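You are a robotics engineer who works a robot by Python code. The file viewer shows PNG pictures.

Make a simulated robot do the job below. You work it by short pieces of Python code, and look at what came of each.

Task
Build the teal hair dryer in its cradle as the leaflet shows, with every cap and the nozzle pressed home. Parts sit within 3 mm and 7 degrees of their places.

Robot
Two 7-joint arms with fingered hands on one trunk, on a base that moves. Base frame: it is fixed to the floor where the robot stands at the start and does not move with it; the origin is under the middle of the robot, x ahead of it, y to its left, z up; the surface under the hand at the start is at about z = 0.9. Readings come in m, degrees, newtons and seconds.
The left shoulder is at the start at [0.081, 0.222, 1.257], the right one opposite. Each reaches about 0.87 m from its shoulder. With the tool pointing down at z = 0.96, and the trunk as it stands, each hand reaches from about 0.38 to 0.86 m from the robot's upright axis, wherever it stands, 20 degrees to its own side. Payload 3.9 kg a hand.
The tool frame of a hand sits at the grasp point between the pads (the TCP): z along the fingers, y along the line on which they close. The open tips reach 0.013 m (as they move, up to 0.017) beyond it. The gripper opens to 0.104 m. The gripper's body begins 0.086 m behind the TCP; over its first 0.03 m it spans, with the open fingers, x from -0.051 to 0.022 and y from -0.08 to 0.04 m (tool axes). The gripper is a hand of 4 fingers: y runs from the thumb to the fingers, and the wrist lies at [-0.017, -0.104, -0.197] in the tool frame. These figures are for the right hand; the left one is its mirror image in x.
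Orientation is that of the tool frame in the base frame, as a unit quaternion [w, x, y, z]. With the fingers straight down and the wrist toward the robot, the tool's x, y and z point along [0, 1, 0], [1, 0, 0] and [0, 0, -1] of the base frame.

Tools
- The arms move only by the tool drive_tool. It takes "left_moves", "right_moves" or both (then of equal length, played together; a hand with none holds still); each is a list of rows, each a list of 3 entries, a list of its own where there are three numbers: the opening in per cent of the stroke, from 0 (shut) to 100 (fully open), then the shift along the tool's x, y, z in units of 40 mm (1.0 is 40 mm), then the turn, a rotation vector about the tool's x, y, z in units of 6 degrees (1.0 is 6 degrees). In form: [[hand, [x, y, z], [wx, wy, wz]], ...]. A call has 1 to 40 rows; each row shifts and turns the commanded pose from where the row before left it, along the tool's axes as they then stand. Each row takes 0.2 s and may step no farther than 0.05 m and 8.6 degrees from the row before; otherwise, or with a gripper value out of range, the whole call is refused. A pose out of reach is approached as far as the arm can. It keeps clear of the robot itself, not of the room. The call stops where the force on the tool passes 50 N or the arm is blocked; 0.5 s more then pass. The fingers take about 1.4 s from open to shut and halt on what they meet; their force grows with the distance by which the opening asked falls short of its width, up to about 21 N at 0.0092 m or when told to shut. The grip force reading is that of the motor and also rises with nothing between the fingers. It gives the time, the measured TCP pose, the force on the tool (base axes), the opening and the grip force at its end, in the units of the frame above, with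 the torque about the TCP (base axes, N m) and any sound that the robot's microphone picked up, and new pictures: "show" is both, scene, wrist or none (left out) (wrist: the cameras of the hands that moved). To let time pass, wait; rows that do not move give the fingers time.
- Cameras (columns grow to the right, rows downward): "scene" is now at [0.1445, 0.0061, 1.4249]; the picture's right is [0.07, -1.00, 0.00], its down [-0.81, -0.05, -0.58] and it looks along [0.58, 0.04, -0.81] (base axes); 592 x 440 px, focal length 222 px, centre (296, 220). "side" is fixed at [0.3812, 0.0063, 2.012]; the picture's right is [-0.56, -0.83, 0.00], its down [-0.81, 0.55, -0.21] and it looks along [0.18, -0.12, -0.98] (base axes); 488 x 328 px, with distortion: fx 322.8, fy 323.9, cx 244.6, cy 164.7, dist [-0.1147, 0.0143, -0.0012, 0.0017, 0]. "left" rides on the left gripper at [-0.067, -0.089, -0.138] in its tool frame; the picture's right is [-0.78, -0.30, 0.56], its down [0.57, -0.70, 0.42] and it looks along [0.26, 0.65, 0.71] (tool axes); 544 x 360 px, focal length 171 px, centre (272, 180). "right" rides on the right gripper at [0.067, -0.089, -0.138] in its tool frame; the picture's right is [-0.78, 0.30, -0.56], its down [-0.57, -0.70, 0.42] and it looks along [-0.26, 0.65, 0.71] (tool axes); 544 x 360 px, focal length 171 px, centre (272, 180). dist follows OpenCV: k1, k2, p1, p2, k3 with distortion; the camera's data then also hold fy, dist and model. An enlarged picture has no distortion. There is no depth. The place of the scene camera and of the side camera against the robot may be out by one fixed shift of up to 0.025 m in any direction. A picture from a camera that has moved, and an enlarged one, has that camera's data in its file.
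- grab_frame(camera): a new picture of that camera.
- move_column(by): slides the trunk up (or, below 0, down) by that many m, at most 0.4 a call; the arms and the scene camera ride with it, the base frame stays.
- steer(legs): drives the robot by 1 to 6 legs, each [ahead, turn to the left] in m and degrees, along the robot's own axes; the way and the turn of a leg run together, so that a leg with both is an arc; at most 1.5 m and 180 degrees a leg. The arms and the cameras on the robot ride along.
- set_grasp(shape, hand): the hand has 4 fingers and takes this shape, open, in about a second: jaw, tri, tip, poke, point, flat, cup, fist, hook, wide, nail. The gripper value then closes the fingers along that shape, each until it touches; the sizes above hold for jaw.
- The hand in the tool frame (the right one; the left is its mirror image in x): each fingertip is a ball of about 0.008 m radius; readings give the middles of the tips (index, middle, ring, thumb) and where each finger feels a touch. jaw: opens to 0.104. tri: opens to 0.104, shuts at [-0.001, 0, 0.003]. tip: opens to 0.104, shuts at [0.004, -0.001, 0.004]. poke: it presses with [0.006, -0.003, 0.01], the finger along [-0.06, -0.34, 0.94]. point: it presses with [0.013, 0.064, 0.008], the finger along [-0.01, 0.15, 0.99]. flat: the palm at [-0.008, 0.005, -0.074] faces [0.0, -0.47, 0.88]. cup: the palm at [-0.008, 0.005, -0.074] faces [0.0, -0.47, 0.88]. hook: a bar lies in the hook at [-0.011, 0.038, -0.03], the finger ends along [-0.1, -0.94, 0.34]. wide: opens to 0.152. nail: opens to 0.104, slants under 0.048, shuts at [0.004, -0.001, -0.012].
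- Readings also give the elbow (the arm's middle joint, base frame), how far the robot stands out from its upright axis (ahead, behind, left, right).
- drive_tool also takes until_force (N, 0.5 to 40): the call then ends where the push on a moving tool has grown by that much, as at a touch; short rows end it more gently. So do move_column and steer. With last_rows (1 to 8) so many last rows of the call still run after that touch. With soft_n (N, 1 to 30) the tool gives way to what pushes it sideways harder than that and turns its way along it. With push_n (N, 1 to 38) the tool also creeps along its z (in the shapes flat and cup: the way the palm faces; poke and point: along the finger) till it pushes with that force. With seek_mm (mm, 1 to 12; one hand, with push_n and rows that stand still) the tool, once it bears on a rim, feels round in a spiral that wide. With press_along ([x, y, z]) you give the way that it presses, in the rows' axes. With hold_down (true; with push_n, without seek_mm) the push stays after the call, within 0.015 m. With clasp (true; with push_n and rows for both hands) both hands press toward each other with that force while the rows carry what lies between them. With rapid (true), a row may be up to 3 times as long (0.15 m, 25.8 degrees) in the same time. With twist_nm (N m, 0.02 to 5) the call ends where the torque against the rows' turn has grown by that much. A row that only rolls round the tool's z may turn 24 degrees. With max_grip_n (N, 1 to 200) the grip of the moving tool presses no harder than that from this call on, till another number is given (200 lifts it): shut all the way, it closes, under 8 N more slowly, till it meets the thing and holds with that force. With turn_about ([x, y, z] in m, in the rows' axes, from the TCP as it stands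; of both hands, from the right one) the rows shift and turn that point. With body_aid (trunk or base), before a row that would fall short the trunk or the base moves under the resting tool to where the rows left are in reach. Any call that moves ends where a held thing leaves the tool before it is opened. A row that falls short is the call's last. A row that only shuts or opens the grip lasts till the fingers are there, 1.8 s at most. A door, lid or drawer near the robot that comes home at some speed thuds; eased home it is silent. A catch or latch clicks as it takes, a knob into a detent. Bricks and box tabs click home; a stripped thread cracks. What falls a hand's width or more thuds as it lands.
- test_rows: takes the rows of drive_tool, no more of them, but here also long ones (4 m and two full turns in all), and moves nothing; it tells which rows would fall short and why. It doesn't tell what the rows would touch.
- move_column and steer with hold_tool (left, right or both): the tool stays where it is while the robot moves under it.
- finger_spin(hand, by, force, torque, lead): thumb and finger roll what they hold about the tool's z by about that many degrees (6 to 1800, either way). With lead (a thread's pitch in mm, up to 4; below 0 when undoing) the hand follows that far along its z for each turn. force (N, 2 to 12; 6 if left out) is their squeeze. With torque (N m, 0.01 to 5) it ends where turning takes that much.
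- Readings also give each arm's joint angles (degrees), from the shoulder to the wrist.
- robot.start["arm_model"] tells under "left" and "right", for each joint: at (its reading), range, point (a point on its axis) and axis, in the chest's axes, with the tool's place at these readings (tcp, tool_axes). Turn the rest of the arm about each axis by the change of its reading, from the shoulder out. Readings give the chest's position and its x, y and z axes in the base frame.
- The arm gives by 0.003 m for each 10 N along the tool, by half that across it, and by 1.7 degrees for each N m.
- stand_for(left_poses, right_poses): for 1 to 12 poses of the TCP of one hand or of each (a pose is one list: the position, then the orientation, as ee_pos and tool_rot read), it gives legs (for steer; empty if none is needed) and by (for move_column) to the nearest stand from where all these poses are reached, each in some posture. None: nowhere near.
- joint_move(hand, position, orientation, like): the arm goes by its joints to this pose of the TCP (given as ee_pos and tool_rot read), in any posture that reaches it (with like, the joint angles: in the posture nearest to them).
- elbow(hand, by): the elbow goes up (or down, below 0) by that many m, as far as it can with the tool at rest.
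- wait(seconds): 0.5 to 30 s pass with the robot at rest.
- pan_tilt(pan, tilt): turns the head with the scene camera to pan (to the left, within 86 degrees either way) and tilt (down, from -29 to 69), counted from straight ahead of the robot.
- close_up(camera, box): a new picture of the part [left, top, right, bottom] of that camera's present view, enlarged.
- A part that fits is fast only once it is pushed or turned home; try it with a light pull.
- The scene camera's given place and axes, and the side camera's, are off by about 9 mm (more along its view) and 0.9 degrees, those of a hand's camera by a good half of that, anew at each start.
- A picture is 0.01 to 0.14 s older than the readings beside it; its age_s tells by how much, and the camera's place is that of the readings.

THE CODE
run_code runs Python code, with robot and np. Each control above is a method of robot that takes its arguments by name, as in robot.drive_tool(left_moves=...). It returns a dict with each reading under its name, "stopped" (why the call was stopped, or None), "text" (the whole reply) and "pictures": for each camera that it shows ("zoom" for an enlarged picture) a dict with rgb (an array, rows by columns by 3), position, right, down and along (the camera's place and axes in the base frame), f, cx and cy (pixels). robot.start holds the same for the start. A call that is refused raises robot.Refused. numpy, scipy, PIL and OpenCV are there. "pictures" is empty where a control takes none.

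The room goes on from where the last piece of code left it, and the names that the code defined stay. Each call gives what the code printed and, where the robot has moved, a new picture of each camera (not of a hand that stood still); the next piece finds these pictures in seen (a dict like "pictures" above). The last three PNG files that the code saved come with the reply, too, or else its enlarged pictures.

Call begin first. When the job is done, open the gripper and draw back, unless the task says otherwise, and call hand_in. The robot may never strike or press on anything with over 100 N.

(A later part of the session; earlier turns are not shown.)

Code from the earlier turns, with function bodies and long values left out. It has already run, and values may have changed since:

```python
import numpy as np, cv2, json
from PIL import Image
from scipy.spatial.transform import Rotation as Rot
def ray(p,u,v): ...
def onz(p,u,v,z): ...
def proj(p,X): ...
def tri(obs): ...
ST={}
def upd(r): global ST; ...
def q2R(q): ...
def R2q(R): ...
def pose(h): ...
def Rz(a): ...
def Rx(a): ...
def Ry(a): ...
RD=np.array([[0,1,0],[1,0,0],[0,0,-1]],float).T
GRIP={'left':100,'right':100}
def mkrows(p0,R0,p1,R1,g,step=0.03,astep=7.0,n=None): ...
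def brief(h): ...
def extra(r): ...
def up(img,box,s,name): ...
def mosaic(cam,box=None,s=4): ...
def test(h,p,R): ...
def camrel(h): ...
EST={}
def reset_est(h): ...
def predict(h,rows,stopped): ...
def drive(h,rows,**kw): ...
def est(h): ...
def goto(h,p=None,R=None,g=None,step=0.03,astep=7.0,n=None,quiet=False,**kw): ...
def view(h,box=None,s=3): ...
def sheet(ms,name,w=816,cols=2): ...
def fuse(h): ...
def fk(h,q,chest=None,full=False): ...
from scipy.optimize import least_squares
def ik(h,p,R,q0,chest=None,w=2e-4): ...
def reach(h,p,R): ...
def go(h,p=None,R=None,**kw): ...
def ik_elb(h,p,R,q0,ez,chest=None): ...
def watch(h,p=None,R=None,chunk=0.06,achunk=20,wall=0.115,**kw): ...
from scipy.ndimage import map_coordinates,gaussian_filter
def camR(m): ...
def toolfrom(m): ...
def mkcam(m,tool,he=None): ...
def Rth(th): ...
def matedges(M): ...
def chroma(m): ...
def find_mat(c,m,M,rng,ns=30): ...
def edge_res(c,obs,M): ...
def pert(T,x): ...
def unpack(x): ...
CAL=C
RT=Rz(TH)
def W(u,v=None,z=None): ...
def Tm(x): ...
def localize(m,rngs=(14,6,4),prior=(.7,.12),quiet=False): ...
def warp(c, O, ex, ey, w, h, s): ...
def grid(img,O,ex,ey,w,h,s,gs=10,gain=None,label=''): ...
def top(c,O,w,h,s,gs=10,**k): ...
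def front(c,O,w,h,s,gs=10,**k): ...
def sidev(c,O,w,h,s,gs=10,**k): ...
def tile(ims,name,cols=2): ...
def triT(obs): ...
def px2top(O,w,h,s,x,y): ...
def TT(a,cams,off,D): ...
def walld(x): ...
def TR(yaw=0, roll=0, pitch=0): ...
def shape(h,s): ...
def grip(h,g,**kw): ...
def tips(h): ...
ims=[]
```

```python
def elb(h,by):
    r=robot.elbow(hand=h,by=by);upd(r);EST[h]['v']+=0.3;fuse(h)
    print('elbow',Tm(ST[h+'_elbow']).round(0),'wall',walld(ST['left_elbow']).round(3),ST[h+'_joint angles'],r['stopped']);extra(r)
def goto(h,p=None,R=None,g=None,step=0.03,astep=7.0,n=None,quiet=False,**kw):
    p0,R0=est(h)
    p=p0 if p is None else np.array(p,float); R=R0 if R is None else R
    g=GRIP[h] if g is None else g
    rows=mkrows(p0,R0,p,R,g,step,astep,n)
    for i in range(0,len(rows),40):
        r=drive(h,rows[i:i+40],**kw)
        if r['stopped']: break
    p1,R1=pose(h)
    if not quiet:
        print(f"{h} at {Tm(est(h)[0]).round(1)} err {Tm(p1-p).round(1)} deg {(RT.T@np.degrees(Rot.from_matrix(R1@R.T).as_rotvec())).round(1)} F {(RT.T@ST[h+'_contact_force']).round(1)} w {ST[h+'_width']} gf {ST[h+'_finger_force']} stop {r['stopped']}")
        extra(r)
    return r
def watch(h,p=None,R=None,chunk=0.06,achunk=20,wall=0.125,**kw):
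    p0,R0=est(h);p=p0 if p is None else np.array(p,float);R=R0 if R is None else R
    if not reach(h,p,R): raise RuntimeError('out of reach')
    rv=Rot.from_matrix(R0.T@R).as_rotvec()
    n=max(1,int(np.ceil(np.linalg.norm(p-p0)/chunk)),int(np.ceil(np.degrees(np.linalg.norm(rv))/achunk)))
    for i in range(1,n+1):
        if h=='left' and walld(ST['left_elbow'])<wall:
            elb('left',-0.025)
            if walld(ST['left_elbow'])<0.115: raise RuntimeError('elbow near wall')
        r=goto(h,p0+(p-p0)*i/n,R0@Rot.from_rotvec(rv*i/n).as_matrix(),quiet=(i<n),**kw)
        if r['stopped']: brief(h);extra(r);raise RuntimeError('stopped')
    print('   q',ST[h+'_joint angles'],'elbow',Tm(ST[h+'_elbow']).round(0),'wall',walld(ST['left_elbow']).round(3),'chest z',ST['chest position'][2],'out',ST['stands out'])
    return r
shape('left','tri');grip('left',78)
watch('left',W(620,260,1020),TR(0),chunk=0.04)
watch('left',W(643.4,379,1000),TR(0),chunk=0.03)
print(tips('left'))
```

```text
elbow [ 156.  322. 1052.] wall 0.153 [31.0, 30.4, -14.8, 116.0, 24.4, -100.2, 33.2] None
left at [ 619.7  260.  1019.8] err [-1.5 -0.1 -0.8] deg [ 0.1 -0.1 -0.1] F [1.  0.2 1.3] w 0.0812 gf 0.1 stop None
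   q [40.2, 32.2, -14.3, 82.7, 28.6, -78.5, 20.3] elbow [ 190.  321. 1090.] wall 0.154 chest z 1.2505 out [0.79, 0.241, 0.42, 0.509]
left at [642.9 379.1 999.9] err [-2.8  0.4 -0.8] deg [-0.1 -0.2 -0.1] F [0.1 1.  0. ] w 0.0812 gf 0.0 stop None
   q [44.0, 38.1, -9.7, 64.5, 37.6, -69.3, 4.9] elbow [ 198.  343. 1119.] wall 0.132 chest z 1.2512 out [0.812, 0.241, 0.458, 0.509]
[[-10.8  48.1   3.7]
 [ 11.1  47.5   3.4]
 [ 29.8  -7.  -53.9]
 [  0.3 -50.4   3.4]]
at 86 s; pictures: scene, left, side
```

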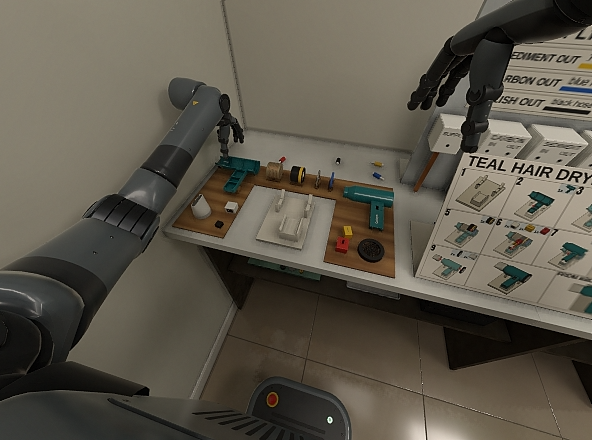

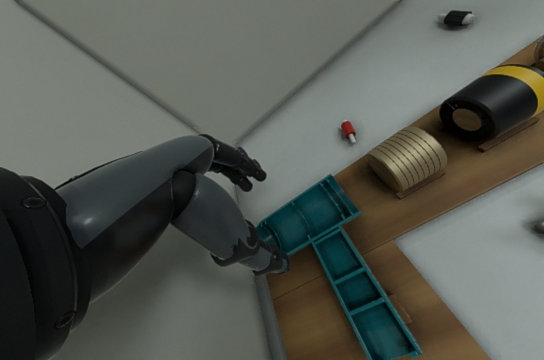

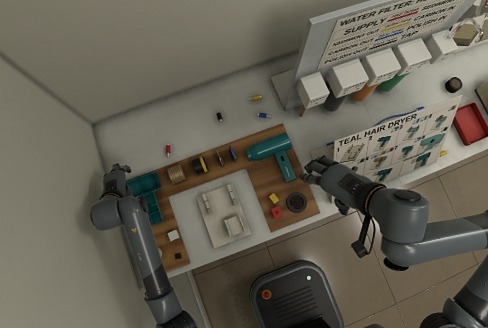

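```python
def look(h,s=4,box=None,apply=True,**k):
    if box is None: box=(136,0,544,360) if h=='left' else (0,0,408,360)
    m=view(h,box,s);c=localize(m,**k);c['ft']=tips(h)
    if apply:
        EST[h]['p'],EST[h]['R']=c['toolc'][0].copy(),c['toolc'][1].copy();EST[h]['v']=min(EST[h]['v'],0.3**2);EST[h]['vr']=min(EST[h]['vr'],0.06**2)
    m.pop('ch',None);m.pop('lum',None);c.pop('ch',None);c.pop('lum',None)
    return c
def draw(c,polys,color=(255,0,255),img=None,th=1):
    img=c['rgb'].copy() if img is None else img
    for P in polys:
        uv=proj(c,W(np.array(P,float)))-0.0
        cv2.polylines(img,[np.round(uv*16).astype(np.int32)],False,color,th,cv2.LINE_AA,4)
    return img
def ball(c,X,r=8):
    o=Tm(c['position']);d=X-o;d/=np.linalg.norm(d);a=np.cross(d,[0,0,1.]);a/=np.linalg.norm(a);b=np.cross(d,a);t=np.linspace(0,2*np.pi,40)
    return X+r*(np.outer(np.cos(t),a)+np.outer(np.sin(t),b))
def tipsT(h,tool=None):
    p,R=est(h) if tool is None else tool
    return Tm(p+np.array(ST[h+'_fingertips'])@R.T)
def crop(c,img,X,rad,name=None,scale=None,gain=None):
    uv=proj(c,W(X))[0];dist=(W(X)-c['position'])@c['along'];r=int(rad/1000*c['f']/dist)
    scale=scale or 760/(2*r)
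    Mx=np.array([[scale,0,-(uv[0]-r)*scale],[0,scale,-(uv[1]-r)*scale]])
    o=cv2.warpAffine(img,Mx,(int(2*r*scale),int(2*r*scale)),flags=cv2.INTER_CUBIC).astype(np.float32)
    o=np.clip(o*(gain or min(2.5,240/np.percentile(o,98))),0,255).astype(np.uint8)
    if name: Image.fromarray(o).save(name)
    return o
def vcam(c,X,rad,n=760,up=(0,0,1),gain=None):
    # upright virtual camera looking straight at X
    o=c['position'];d=W(X)-o;D=np.linalg.norm(d);d/=D
    r=np.cross(d,RT@np.array(up,float));r/=np.linalg.norm(r);dn=np.cross(d,r);f=n/2/(rad/1000/D)
    g=(np.arange(n)-n/2)/f;P=o+d+g[None,:,None]*r+g[:,None,None]*dn
    uv=proj(c,P.reshape(-1,3)).reshape(n,n,2).astype(np.float32)
    im=cv2.remap(c['rgb'],uv[...,0],uv[...,1],cv2.INTER_CUBIC).astype(np.float32)
    im=np.clip(im*(gain or min(2.5,245/max(1,np.percentile(im,97)))),0,255).astype(np.uint8)
    return dict(rgb=im,position=o,along=d,right=r,down=dn,f=f,cx=n/2,cy=n/2,id=c.get('id'))
goto('left',W(643.4,379,965),TR(0))
c=look('left')
v=vcam(c,np.array([630,370,945.]),75)
tile([draw(v,[ball(v,X) for X in tipsT('left')[[0,1,3]]]),top(c,(600,360,937.3),150,170,4.5)],'a.png')
print(tipsT('left'),walld(ST['left_elbow']))
```

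```text
left at [643.1 379.  965. ] err [-1.9  0.2  0. ] deg [ 0.  -0.2 -0.1] F [ 0.4 -0.5  0.6] w 0.0812 gf 0.0 stop None
loc left 56 edges [1. 2. 6. 7.] res 0.08 corr [-1.12 -0.79  0.72 -0.03  0.02  0.02] tool [642.1 377.7 965.3]
[[ 690.1709  366.851   961.7194]
 [ 689.575   388.7513  962.0019]
 [ 634.9985  407.5061 1019.2111]
 [ 591.6728  377.9715  961.8727]] 0.1383560081367334
at 87 s; pictures: scene, left, side, a.png
```

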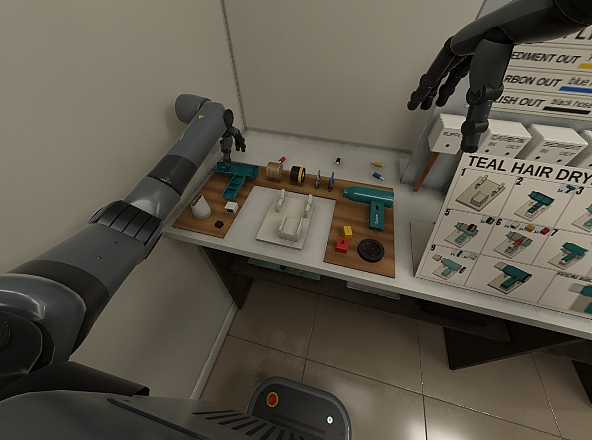

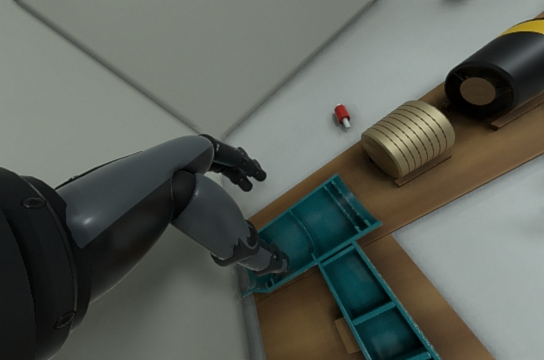

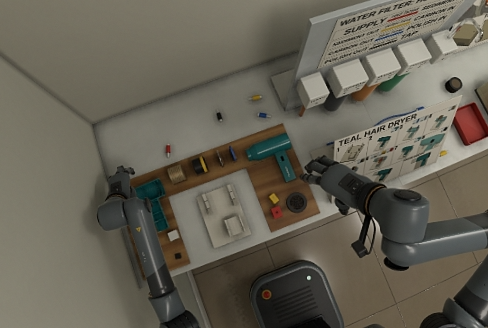

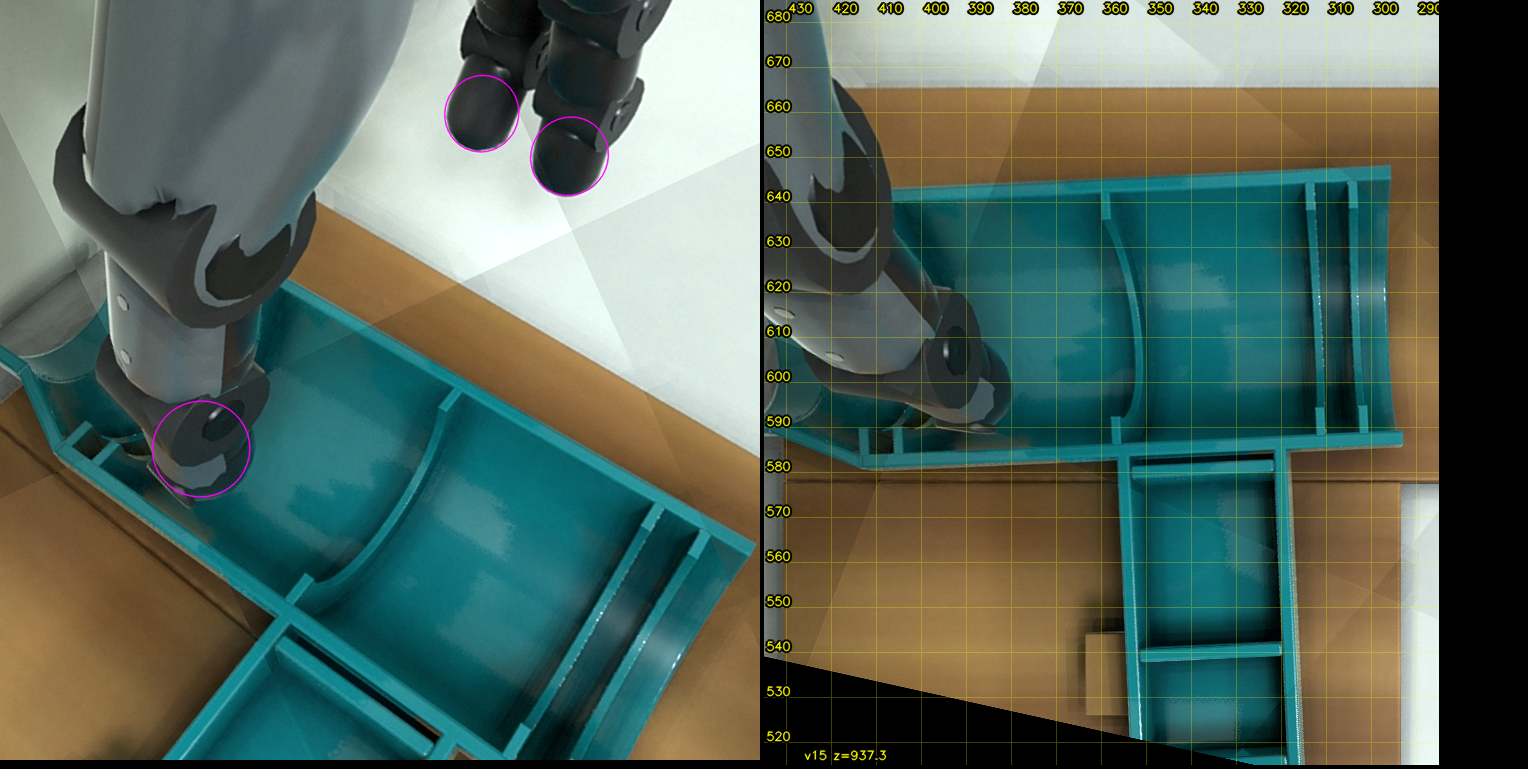

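```python
import glob
fs=sorted(glob.glob('pics/*_side.png'));print(fs)
ims=[]
for f_ in fs[-12:]:
    a=np.array(Image.open(f_).convert('RGB'))[160:270,95:205];a=cv2.resize(a,None,fx=3.6,fy=3.6,interpolation=cv2.INTER_CUBIC);cv2.putText(a,f_[5:8],(5,20),0,.6,(255,255,0),2);ims.append(a)
tile(ims,'a.png',4)
fs=sorted(glob.glob('pics/*_scene.png'));print(fs[-10:])
ims=[]
for f_ in fs[-6:]:
    a=np.array(Image.open(f_).convert('RGB'))[125:225,185:295];a=cv2.resize(a,None,fx=4.6,fy=4.6,interpolation=cv2.INTER_CUBIC);cv2.putText(a,f_[5:8],(5,20),0,.6,(255,255,0),2);ims.append(a)
tile(ims,'b.png',3)
print(ST['text'])
```

```text
['pics/000_side.png', 'pics/001_side.png', 'pics/006_side.png', 'pics/009_side.png', 'pics/015_side.png', 'pics/024_side.png', 'pics/043_side.png', 'pics/074_side.png', 'pics/126_side.png', 'pics/128_side.png', 'pics/139_side.png', 'pics/163_side.png', 'pics/188_side.png', 'pics/205_side.png', 'pics/254_side.png', 'pics/290_side.png', 'pics/305_side.png', 'pics/319_side.png']
['pics/259_scene.png', 'pics/263_scene.png', 'pics/267_scene.png', 'pics/273_scene.png', 'pics/277_scene.png', 'pics/283_scene.png', 'pics/287_scene.png', 'pics/290_scene.png', 'pics/305_scene.png', 'pics/319_scene.png']
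clock: 86.6
left_ee_pos: [0.7091, 0.2291, 0.965]
left_tool_rot: [0.001, 0.781, 0.624, 0.001]
left_contact_force: [0.3, -0.6, 0.6]
left_moment: [-0.03, 0.0, 0.04]
left_width: 0.0812
left_finger_force: 0.0
left_shape: tri
left_fingertips: [[-0.0108, 0.0481, 0.0037], [0.0111, 0.0475, 0.0034], [0.0298, -0.007, -0.0539], [0.0003, -0.0504, 0.0034]]
left_joint angles: [42.4, 36.6, -10.5, 62.0, 36.9, -65.1, 4.2]
left_elbow: [0.2624, 0.286, 1.1069]
right_ee_pos: [0.3609, -0.1974, 1.2679]
right_tool_rot: [0.0, 0.641, 0.767, 0.0]
right_contact_force: [0.4, -0.5, 0.1]
right_moment: [0.0, -0.02, 0.02]
right_width: 0.1038
right_finger_force: 0.1
right_shape: jaw
right_fingertips: [[0.0122, 0.0588, 0.0032], [-0.0114, 0.0601, 0.0051], [-0.0353, 0.0593, 0.0], [0.0002, -0.0597, 0.001]]
right_joint angles: [89.5, 78.9, -53.0, 130.3, 90.4, -78.0, 53.6]
right_elbow: [0.0407, -0.4892, 1.3612]
left joints allow a turn about the tool's z of: [30.0, -80.0]
trunk travel left (down, up): [-0.705, 0.235]
robot x, y, heading: [-0.096, -0.0008, -13.3]
stands out: [0.812, 0.241, 0.457, 0.509]
chest position: [-0.0992, 0.0001, 1.2513]
chest axes: [[0.9745, -0.2244, -0.0002], [0.2244, 0.9745, 0.0], [0.0002, 0.0, 1.0]]
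head pan, tilt: [15.1, 50.0]
at 87 s; pictures: a.png, b.png
```

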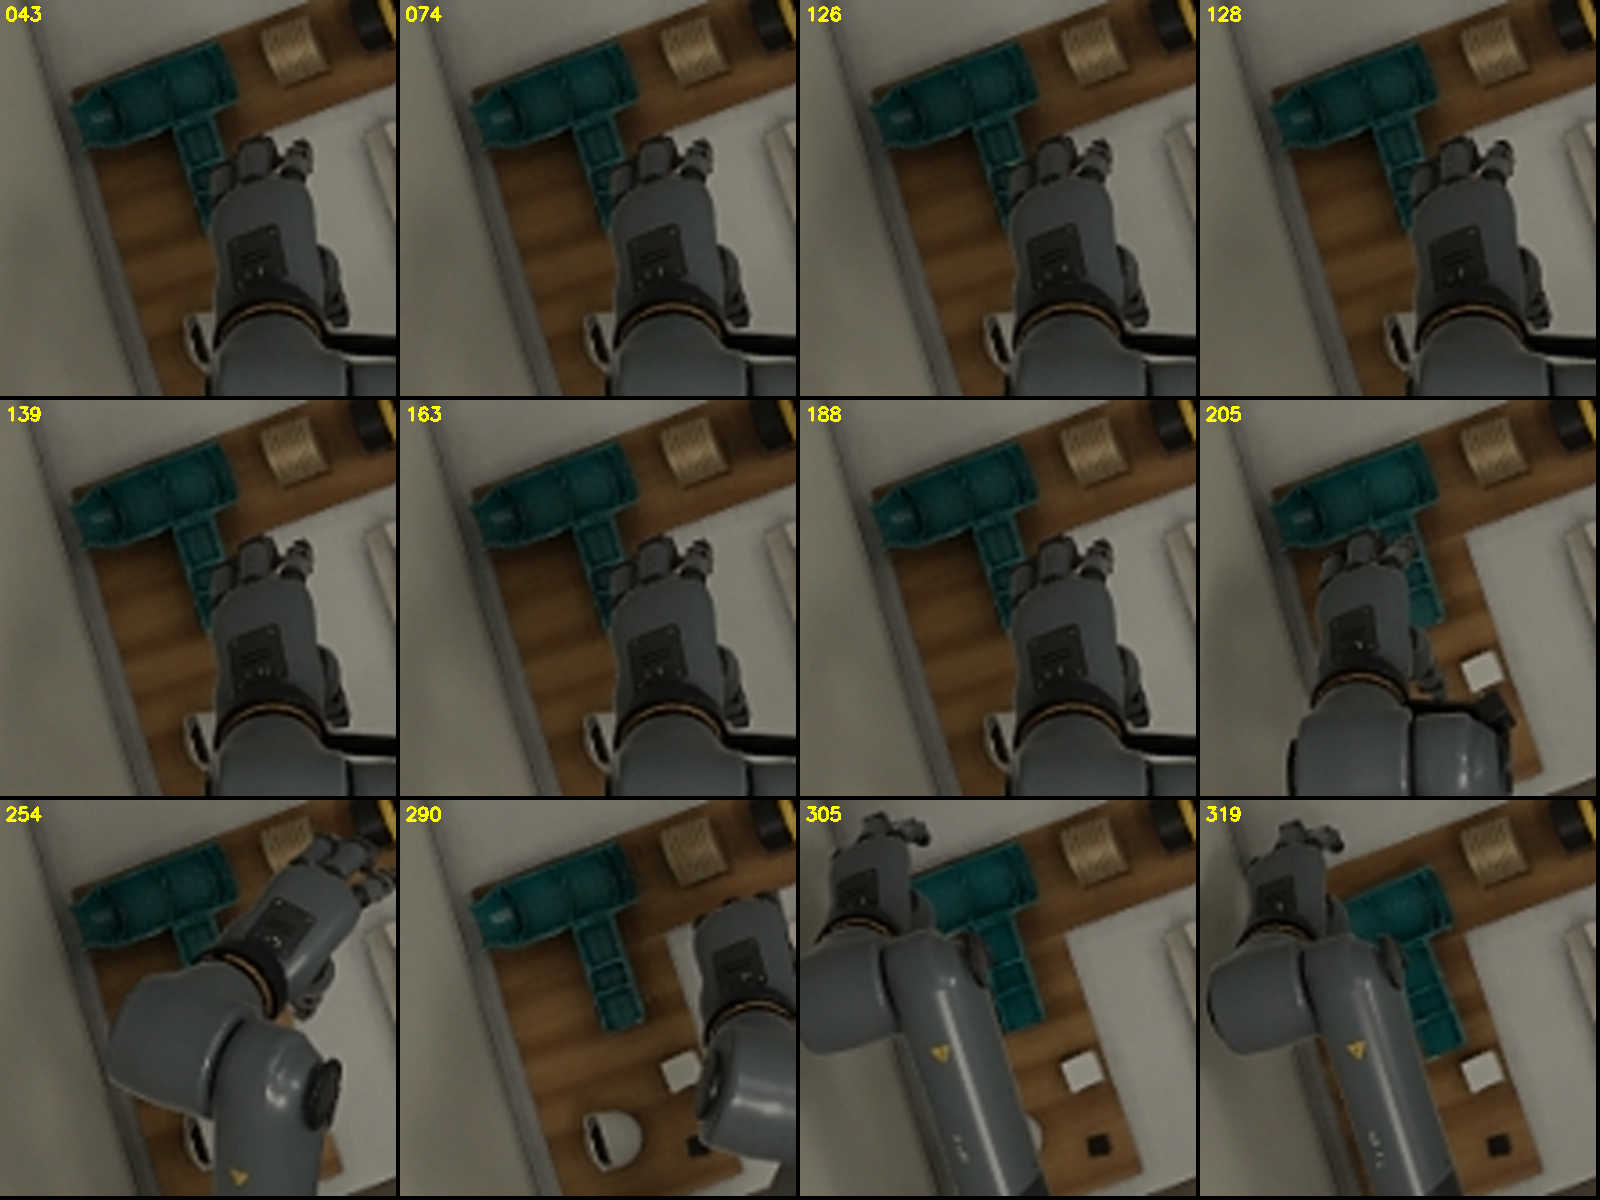

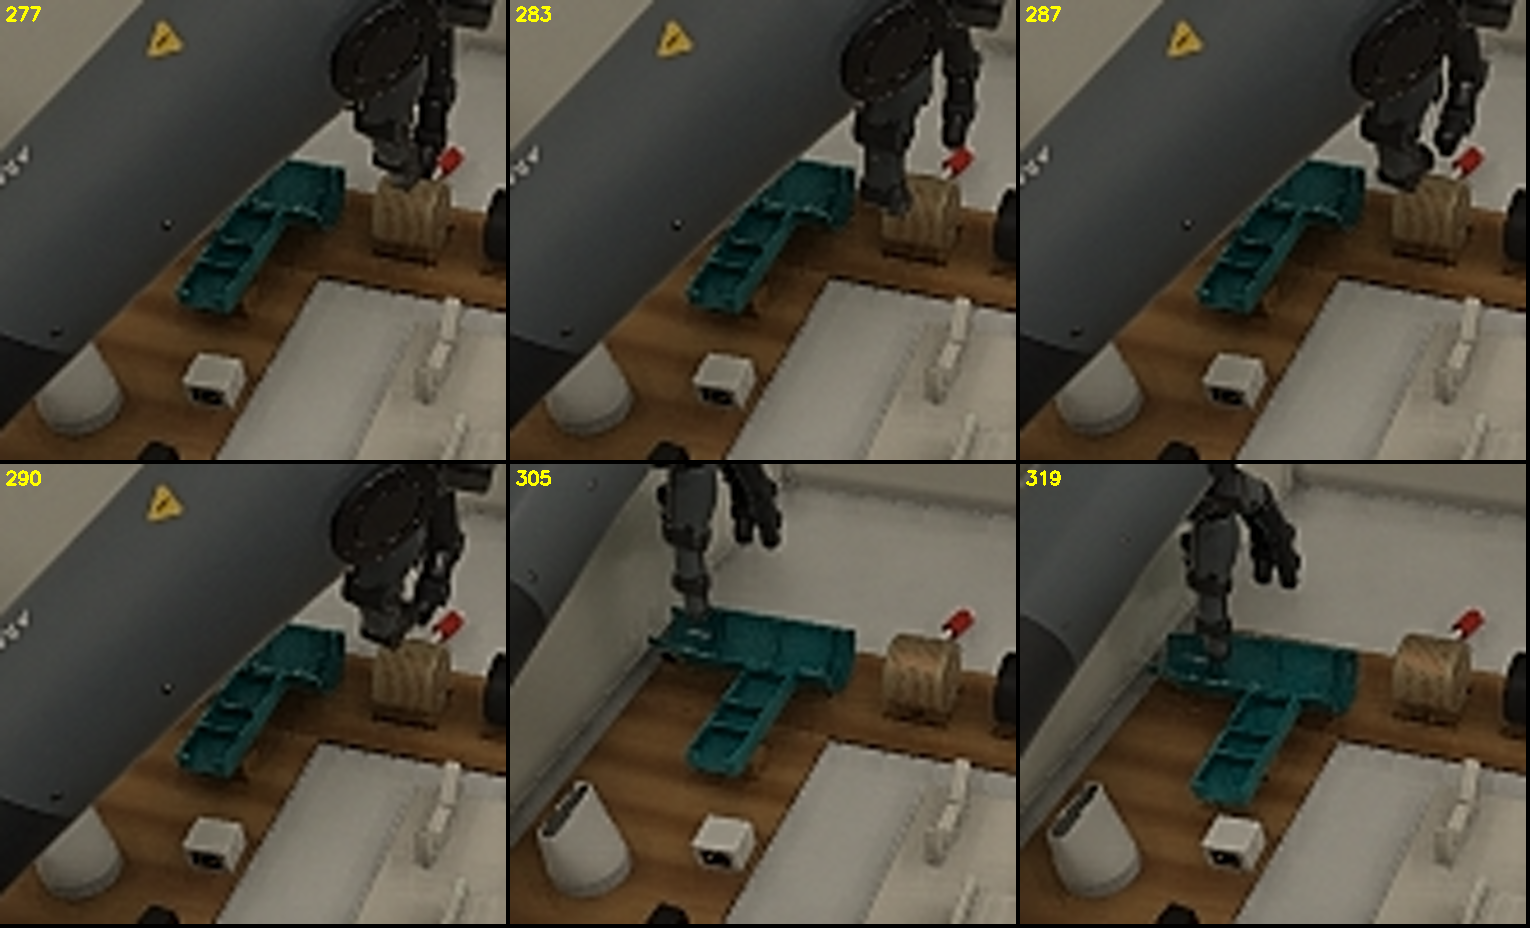

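```python
def PM(x):
    return np.array(x[:3],float),Rot.from_rotvec(np.radians(x[3:6])).as_matrix()
def xf(x,P): t,R=PM(x);return np.array(P,float)@R.T+t
def seg(a,b,step=2.0):
    a=np.array(a,float);b=np.array(b,float);return np.linspace(a,b,max(2,int(np.linalg.norm(b-a)/step)+1))
def box_top(lu,lv,z=0,inset=0):
    a,b=lu/2,lv/2;i=inset
    return [seg((a,-b+i,z),(a,b-i,z),1),seg((-a,-b+i,z),(-a,b-i,z),1),seg((-a+i,b,z),(a-i,b,z),1),seg((-a+i,-b,z),(a-i,-b,z),1)]
def circ_v(r,v,a0=0,a1=360,n=60):
    t=np.radians(np.linspace(a0,a1,n));return np.c_[r*np.cos(t),np.full(n,v),r*np.sin(t)]
def circ_z(r,z,a0=0,a1=360,n=60):
    t=np.radians(np.linspace(a0,a1,n));return np.c_[r*np.cos(t),r*np.sin(t),np.full(n,z)]
RIBS=[-36.2,-26.6,18.9,67.3,75]
SHELL=[seg((31,-44.7,0),(31,76,0)),seg((-31,-44.7,0),(-31,-19,0)),seg((-31,19,0),(-31,76,0)),seg((27.8,-24,0),(27.8,66,0)),seg((-27.8,-24,0),(-27.8,66,0)),
 seg((-134,19,0),(-32,19,0)),seg((-134,-19,0),(-32,-19,0)),seg((-131,15.8,0),(-36,15.8,0)),seg((-131,-15.8,0),(-36,-15.8,0)),circ_v(27.8,-44.7,180,360,30),
 seg((31,76,0),(22.5,95,0)),seg((-31,76,0),(-22.5,95,0)),seg((22.5,95,0),(22.5,107.3,0)),seg((-22.5,95,0),(-22.5,107.3,0))]
for rv in RIBS:
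    for sg in(1,-1):
        for dv in(1,-1): SHELL.append(seg((sg*22.3,rv+dv,0),(sg*27,rv+dv,0),1))
def fit(cams,model,x0,sig=(3,3,3,2,2,3),rngs=(2.0,1.0,0.6),mask=None,thr=2.0,quiet=False,xp=None):
    x=np.array(x0,float);sig=np.array(sig,float);xp=x.copy() if xp is None else np.array(xp,float)
    ims=[gaussian_filter(c['rgb'].astype(np.float32),(0.8,0.8,0)) for c in cams]
    for rng in rngs:
        O=[]
        for c,im in zip(cams,ims):
            mod=model(x,c) if callable(model) else model
            P=np.vstack([(m[1:]+m[:-1])/2 for m in mod]);D=np.vstack([m[1:]-m[:-1] for m in mod])
            X=W(xf(x,P));uv=proj(c,X);t=proj(c,W(xf(x,P+D*0.1)))-uv;L=np.linalg.norm(t,axis=1);t/=L[:,None]+1e-9;n=np.c_[-t[:,1],t[:,0]]
            dep=(X-c['position'])@c['along'];pxmm=c['f']/dep/1000
            d=np.linspace(-1,1,41)[None]*(rng*pxmm)[:,None]
            def samp(off):
                Q=uv[:,None,None]+(d+off)[...,None,None]*n[:,None,None]+np.array([-1.5,0,1.5])[None,None,:,None]*t[:,None,None]
                return np.stack([map_coordinates(im[...,k],[Q[...,1]-.0,Q[...,0]-.0],order=1,mode='nearest').mean(2) for k in range(3)],-1)
            g=np.linalg.norm(samp(.7)-samp(-.7),axis=-1)
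            i=np.argmax(g*(1-0.3*np.linspace(-1,1,41)**2),1);ar=np.arange(len(i));i0=np.clip(i,1,39)
            for _ in range(3): i0=np.clip(i0+(g[ar,i0+1]>g[ar,i0]).astype(int)-(g[ar,i0-1]>g[ar,i0]).astype(int),1,39)
            H,Wd=im.shape[:2]
            ok=(i0>1)&(i0<39)&(g[ar,i0]>thr)&(uv[:,0]>5)&(uv[:,0]<Wd-5)&(uv[:,1]>5)&(uv[:,1]<H-5)&(dep>0.02)
            if mask is not None: ok&=mask(c,im,uv,n,pxmm)
            O.append((c,P[ok],(uv+d[ar,i0][:,None]*n)[ok],n[ok],pxmm[ok]))
        def res(x): return np.concatenate([((proj(c,W(xf(x,P)))-q)*n).sum(1)/k for c,P,q,n,k in O])
        def f(x):
            r=res(x);s=max(0.12,rng/5);return np.r_[np.sign(r)*np.sqrt(2*np.log1p((r/s)**2/2))*s/0.4,(x-xp)/sig]
        s=least_squares(f,x);x=s.x
    r=res(x)
    if not quiet: print('fit',x.round(2),'n',len(r),'med',np.median(np.abs(r)).round(2),'sd',np.sqrt(np.diag(np.linalg.inv(s.jac.T@s.jac))).round(2))
    return x
def tealmask(c,im,uv,n,pxmm):
    ok=np.zeros(len(uv),bool)
    for s in(-1,1):
        q=uv+n*(s*pxmm)[:,None];r,g=[map_coordinates(im[...,k],[q[:,1],q[:,0]],order=1,mode='nearest') for k in(0,1)]
        ok|=(g>1.5*r+5)
    return ok
def over(c,items,X,rad,n=760,up=(0,0,1),gain=None):
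    v=vcam(c,np.array(X,float),rad,n,up,gain);img=v['rgb'].copy();cols=[(255,0,255),(255,255,0),(255,80,0),(0,255,0)]
    for i,(x,mod) in enumerate(items):
        mod=mod(x,c) if callable(mod) else mod
        img=draw(v,[xf(x,m) for m in mod],cols[i%4],img)
    return img
x=fit([CAL[11],CAL[4],CAL[12],CAL[14]],SHELL,[643.4,344.7,937.3,0,0,0],mask=tealmask)
r=robot.wait(seconds=2);upd(r)
c=look('left')
xs=fit([c],SHELL,[615.5,339.7,937.3,0,0,2.6],sig=(3,3,.3,.3,.3,3),mask=tealmask)
tile([over(c,[(xs,SHELL)],(590,350,937),100,900)],'a.png',1)
```

```text
fit [643.49 344.59 937.39  -0.12   0.33   0.1 ] n 1863 med 0.14 sd [0.06 0.05 0.08 0.05 0.05 0.03]
loc left 55 edges [1. 2. 6.] res 0.11 corr [-0.21  0.02  0.88 -0.02 -0.03  0.01] tool [642.2 377.7 965.9]
fit [615.1  339.07 937.23  -0.1   -0.21   2.53] n 398 med 0.09 sd [0.07 0.05 0.13 0.1  0.14 0.05]
at 89 s; pictures: scene, side, a.png
```

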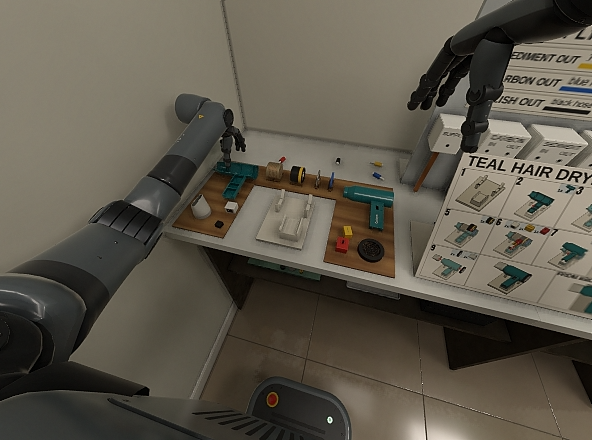

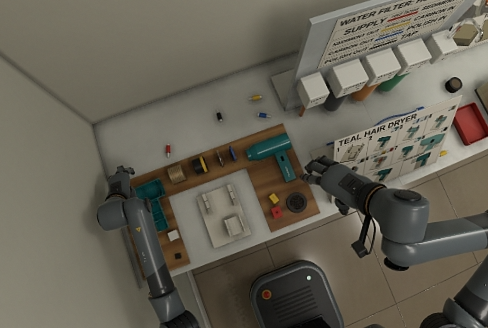

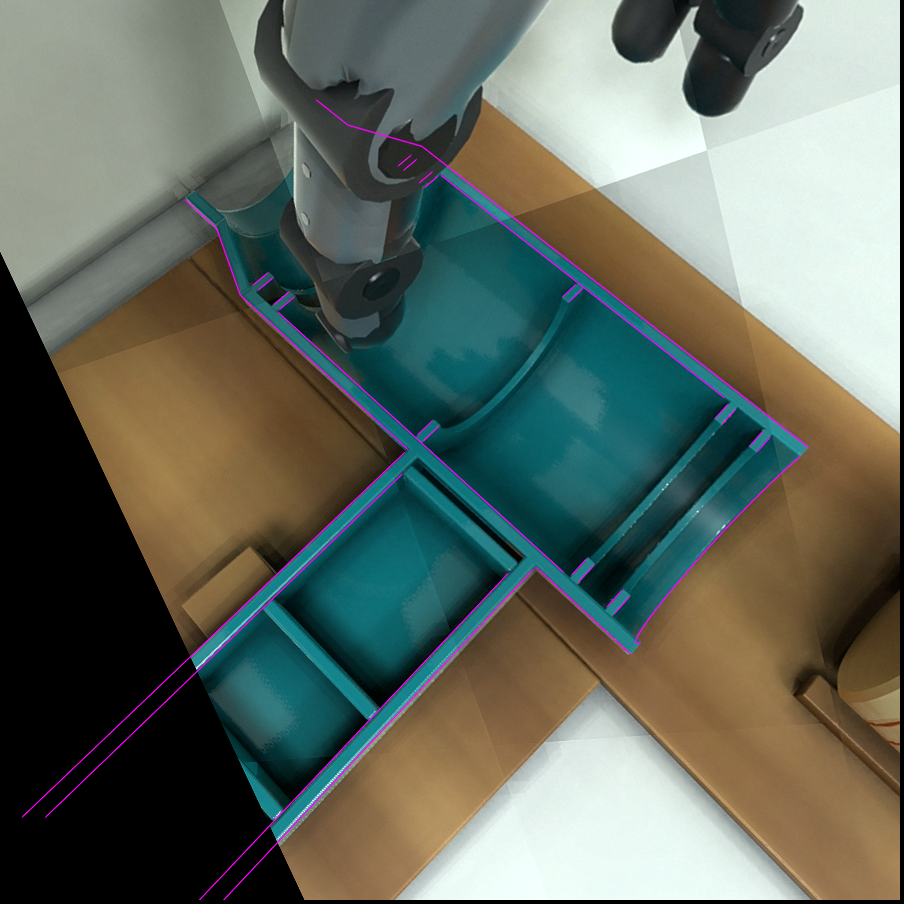

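```python
g=xf(xs,[0,34.5,0.5]);Rg=TR(xs[5])
goto('left',W(g+[0.8,0,25]),Rg)
c=look('left');xs2=fit([c],SHELL,xs,sig=(3,3,.3,.3,.3,3),mask=tealmask)
if np.abs(xs2-xs)[[0,1,5]].max()<1:
    goto('left',W(g+[0.8,0,0]),Rg,step=0.005,until_force=4)
    c=look('left');xs2=fit([c],SHELL,xs,sig=(3,3,.3,.3,.3,3),mask=tealmask)
print(tipsT('left'),walld(ST['left_elbow']))
tile([over(c,[(xs2,SHELL)],(605,360,937),80,900)],'a.png',1)
```

```text
left at [614.7 373.7 962.3] err [ 1.9  1.1 -1.9] deg [0.3 0.2 0.2] F [-0.7 -0.8  0.6] w 0.0812 gf 0.1 stop None
loc left 73 edges [1. 2. 6. 7.] res 0.12 corr [0.05 0.61 0.51 0.18 0.14 0.1 ] tool [615.6 373.9 962.6]
fit [615.2  339.05 937.23  -0.03  -0.1    2.54] n 412 med 0.1 sd [0.09 0.05 0.15 0.1  0.12 0.05]
left at [614.3 373.5 937.4] err [-0.4 -0.1 -1.6] deg [-0.1 -0.2  0.2] F [0.6 0.5 0.7] w 0.0812 gf 0.0 stop None
loc left 56 edges [1. 2. 6. 7.] res 0.1 corr [-0.01 -0.44  0.55 -0.02 -0.02  0.08] tool [614.2 372.8 937.2]
fit [615.36 339.04 937.15  -0.08  -0.05   2.53] n 379 med 0.11 sd [0.11 0.05 0.15 0.12 0.12 0.05]
[[662.8038 364.2573 933.6273]
 [661.1968 386.1068 933.9066]
 [605.7483 402.3245 991.0528]
 [563.8972 370.8167 933.6695]] 0.12966141195921654
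at 91 s; pictures: scene, left, side, a.png
```

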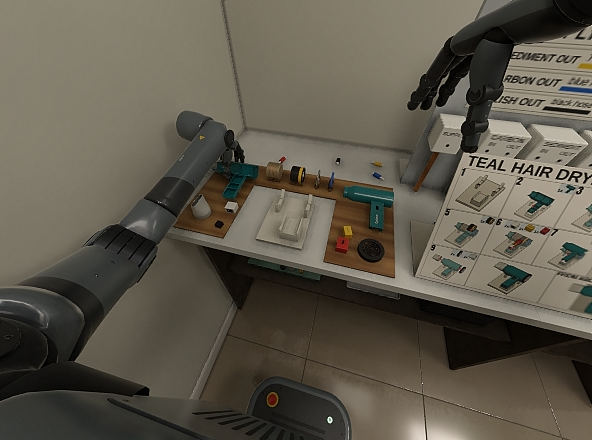

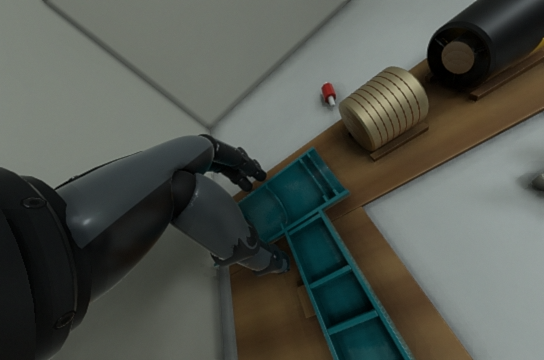

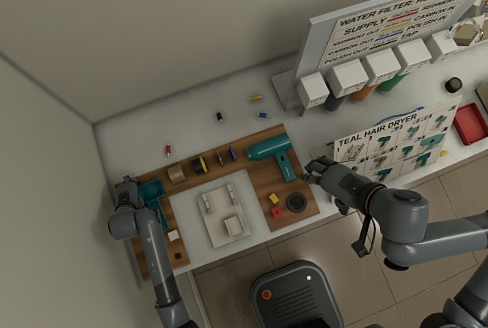

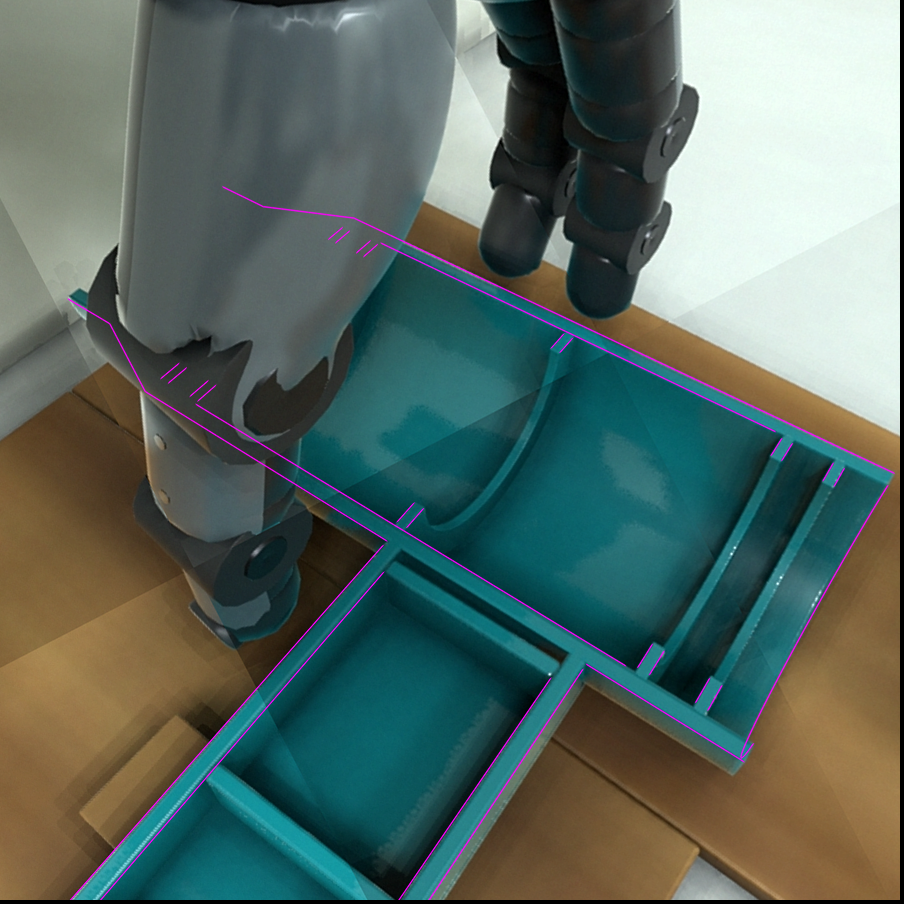

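```python
def hold(h,n=2,**kw): return drive(h,[[float(GRIP[h]),[0,0,0],[0,0,0]]]*n,**kw)
def close(h,force,pre=None,n=3):
    if pre is not None: grip(h,pre)
    r=drive(h,[[0.,[0,0,0],[0,0,0]]]*n,max_grip_n=force)
    print('closed w',ST[h+'_width'],'gf',ST[h+'_finger_force'],'F',(RT.T@ST[h+'_contact_force']).round(1),'tips',tips(h).round(1).tolist(),r['stopped']);extra(r)
    for k in r:
        if 'touch' in k or 'sound' in k: print(k,r[k])
    return r
def toolT(h,tool=None):
    p,R=est(h) if tool is None else tool
    return Tm(p),RT.T@R
def rel(x,tool):
    t,R=PM(x);p,Rt=Tm(tool[0]),RT.T@tool[1];return Rt.T@(t-p),Rt.T@R
def absp(rl,tool):
    p,Rt=Tm(tool[0]),RT.T@tool[1];return np.r_[p+Rt@rl[0],np.degrees(Rot.from_matrix(Rt@rl[1]).as_rotvec())]
def toolfor(rl,x):
    t,R=PM(x);Rt=R@rl[1].T;return W(t-Rt@rl[0]),RT@Rt
rl=rel(xs2,c['toolc'])
r=close('left',10,pre=66)
print(r['text'])
c=look('left');x=fit([c],SHELL,absp(rl,c['toolc']),sig=(3,3,2,2,2,3),mask=tealmask);rl=rel(x,c['toolc'])
p,R=est('left');goto('left',p+[0,0,0.012],step=0.004)
c=look('left');x=fit([c],SHELL,absp(rl,c['toolc']),sig=(3,3,2,2,2,3),mask=tealmask);rl=rel(x,c['toolc']);print(rl[0])
tile([over(c,[(x,SHELL)],(605,360,945),80,900)],'a.png',1)
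```

```text
closed w 0.0552 gf 9.6 F [ 0.  -0.2  0.6] tips [[-10.3, 34.4, 4.7], [11.9, 35.0, 4.2], [30.0, -6.6, -61.9], [-0.2, -37.0, 2.6]] None
left_touch [[-0.0104, 0.0286, 0.0026], [0.011, 0.0291, 0.0029], None, [-0.0006, -0.0318, 0.0001]]
clock: 93.6
left_ee_pos: [0.6813, 0.2293, 0.9364]
left_tool_rot: [0.003, 0.766, 0.643, 0.001]
left_contact_force: [0.0, -0.2, 0.6]
left_mean force: [-0.08, -0.06, -0.14]
left_moment: [-0.01, -0.01, -0.03]
left_width: 0.0552
left_finger_force: 9.6
left_shape: tri
left_fingertips: [[-0.0103, 0.0344, 0.0047], [0.0119, 0.035, 0.0042], [0.03, -0.0066, -0.0619], [-0.0002, -0.037, 0.0026]]
left_touch: [[-0.0104, 0.0286, 0.0026], [0.011, 0.0291, 0.0029], -, [-0.0006, -0.0318, 0.0001]]
left_joint angles: [34.0, 35.9, -9.4, 71.2, 32.8, -65.0, 10.1]
left_elbow: [0.2358, 0.3009, 1.0786]
right_ee_pos: [0.3609, -0.1974, 1.2679]
right_tool_rot: [0.0, 0.641, 0.767, 0.0]
right_contact_force: [-0.8, 0.1, -0.1]
right_mean force: [-0.19, -0.12, -0.19]
right_moment: [0.02, 0.02, -0.01]
right_width: 0.1038
right_finger_force: 0.1
right_shape: jaw
right_fingertips: [[0.0122, 0.0588, 0.0032], [-0.0114, 0.0601, 0.0051], [-0.0353, 0.0593, 0.0], [0.0002, -0.0597, 0.001]]
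right_joint angles: [89.5, 78.9, -53.0, 130.3, 90.4, -78.0, 53.6]
right_elbow: [0.0407, -0.4892, 1.3612]
left joints allow a turn about the tool's z of: [50.0, -90.0]
trunk travel left (down, up): [-0.705, 0.235]
robot x, y, heading: [-0.096, -0.0008, -13.3]
stands out: [0.778, 0.241, 0.451, 0.509]
chest position: [-0.0988, -0.0006, 1.2514]
chest axes: [[0.9745, -0.2244, -0.0002], [0.2244, 0.9745, -0.0001], [0.0002, 0.0, 1.0]]
head pan, tilt: [15.1, 50.0]
loc left 57 edges [1. 2. 6. 7.] res 0.09 corr [ 0.2  -0.25  1.05 -0.01  0.01  0.04] tool [614.5 372.7 937.6]
fit [615.25 339.13 937.29   0.01   0.2    2.64] n 365 med 0.1 sd [0.13 0.05 0.18 0.14 0.13 0.06]
left at [614.6 373.  949.5] err [ 0.5  2.2 -0.5] deg [-0.  -0.1  0. ] F [-0.8 -0.3 -0.5] w 0.0552 gf 9.9 stop None
loc left 57 edges [1. 2. 6. 7.] res 0.09 corr [-0.52 -0.41  0.74  0.01  0.03 -0.  ] tool [613.8 373.1 950.1]
fit [614.55 339.45 948.88   1.45   0.39   2.6 ] n 365 med 0.09 sd [0.13 0.06 0.18 0.12 0.13 0.06]
[-33.6184  -0.8586   1.2825]
at 95 s; pictures: scene, left, side, a.png
```

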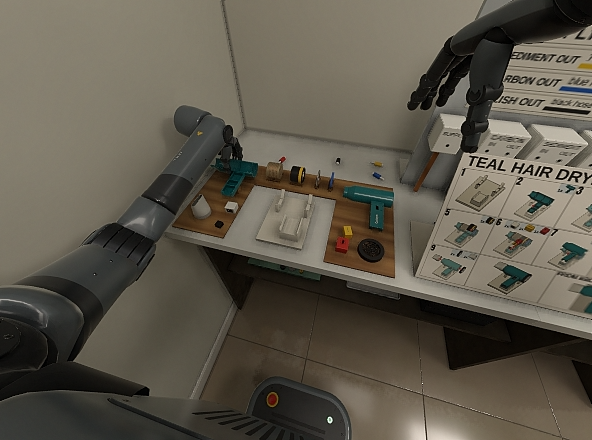

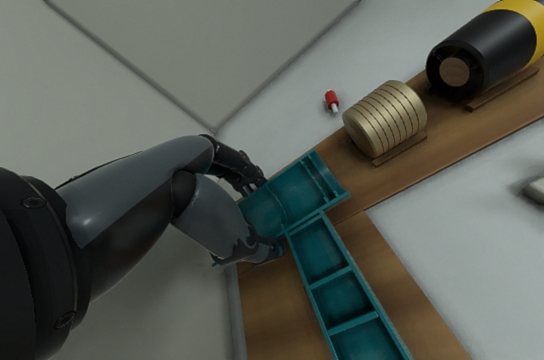

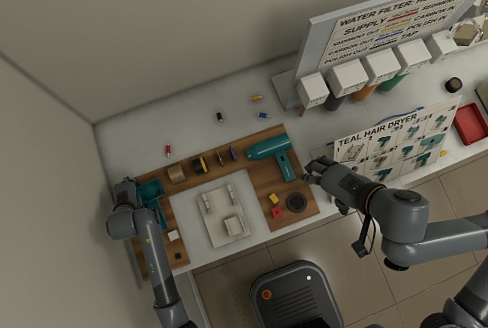

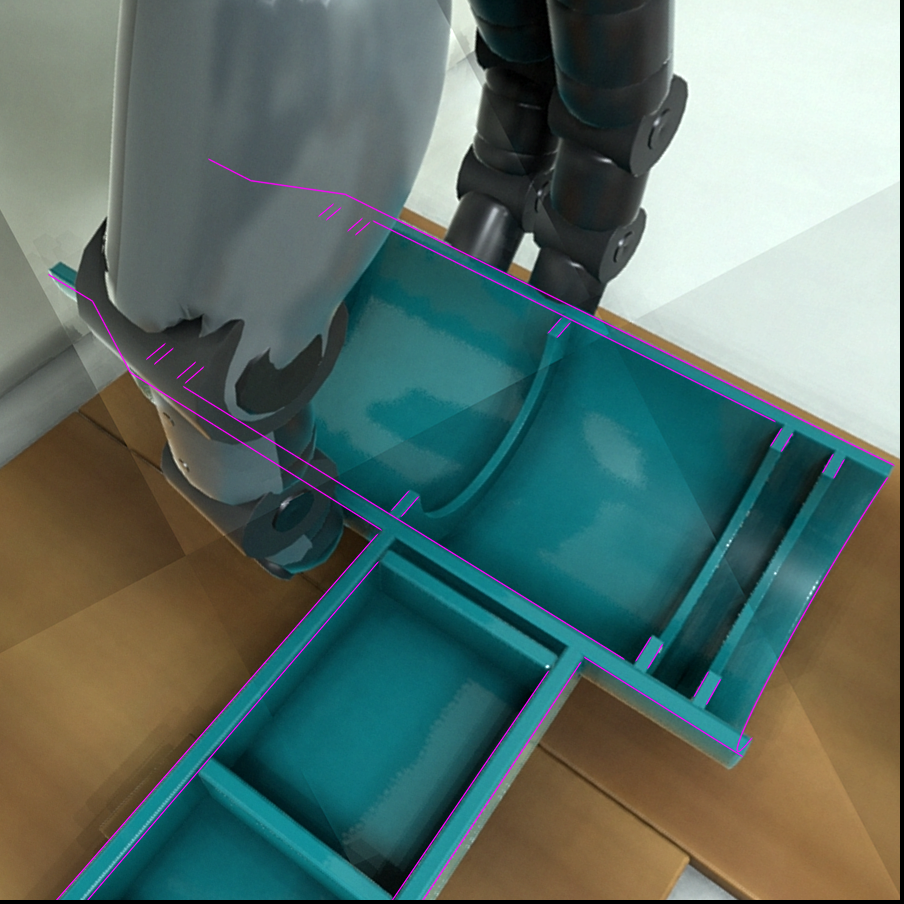

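```python
p,R=est('left');watch('left',p+[0,0,0.06],R,chunk=0.03,step=0.012)
XS=np.array([509.4,111.2,956,0,0,0])
p,R=toolfor(rl,XS+[0,0,55,0,0,0]);watch('left',p,R,chunk=0.05,step=0.02)
p,R=toolfor(rl,XS+[0,0,20,0,0,0]);watch('left',p,R,step=0.01)
c=look('left');x=fit([c],SHELL,absp(rl,c['toolc']),sig=(3,3,2,2,2,3),mask=tealmask);rl=rel(x,c['toolc']);print(rl[0])
CRADLE=[seg((384.8,136.7,953.3),(439.3,136.7,953.3)),seg((384.8,85.6,953.3),(439.3,85.6,953.3)),seg((384.8,88.7,953.3),(439.3,88.7,953.3)),seg((384.8,133.6,953.3),(439.3,133.6,953.3)),
 seg((475.5,80,945.9),(475.5,89.9,945.9)),seg((543.1,80,945.9),(543.1,89.9,945.9)),seg((475.5,167.6,945.9),(475.5,177.5,945.9)),seg((543.1,167.6,945.9),(543.1,177.5,945.9))]
Z6=np.zeros(6)
tile([over(c,[(x,SHELL),(Z6,CRADLE)],(480,125,960),110,900)],'a.png',1)
```

```text
left at [ 613.9  373.3 1010.1] err [ 0.3  1.6 -0.2] deg [-0.1 -0.1  0. ] F [-0.1 -0.8 -0.6] w 0.0552 gf 10.1 stop None
   q [37.5, 38.9, -7.1, 76.4, 34.7, -74.1, 11.1] elbow [ 172.  354. 1103.] wall 0.121 chest z 1.2514 out [0.777, 0.241, 0.452, 0.509]
elbow [ 194.  298. 1080.] wall 0.177 [40.1, 25.4, 8.2, 73.6, 20.0, -79.1, 0.1] None
left at [ 510.2  144.9 1011.6] err [0.1 0.2 0.8] deg [0.  0.4 0.3] F [-0.3  0.8 -1.3] w 0.0544 gf 9.7 stop None
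   q [24.9, 13.3, -14.2, 109.2, 7.1, -93.5, 25.4] elbow [ 132.  247. 1008.] wall 0.228 chest z 1.252 out [0.675, 0.241, 0.335, 0.51]
left at [510.3 144.7 976.5] err [ 0.6 -0.6  0.3] deg [0.  0.4 0.3] F [-0.6  0.2 -1.6] w 0.0545 gf 10.4 stop None
   q [21.4, 13.1, -15.6, 107.2, 5.7, -88.1, 25.6] elbow [ 114.  250. 1000.] wall 0.225 chest z 1.252 out [0.675, 0.241, 0.336, 0.509]
loc left 103 edges [1. 2. 3. 5. 6. 7.] res 0.16 corr [-0.    0.16  0.76  0.07  0.28 -0.02] tool [510.6 144.3 976.6]
fit [509.83 110.73 977.    -0.45   0.12   0.03] n 375 med 0.08 sd [0.13 0.05 0.17 0.12 0.12 0.05]
[-33.5853  -0.8541   0.5224]
at 105 s; pictures: scene, left, side, a.png
```

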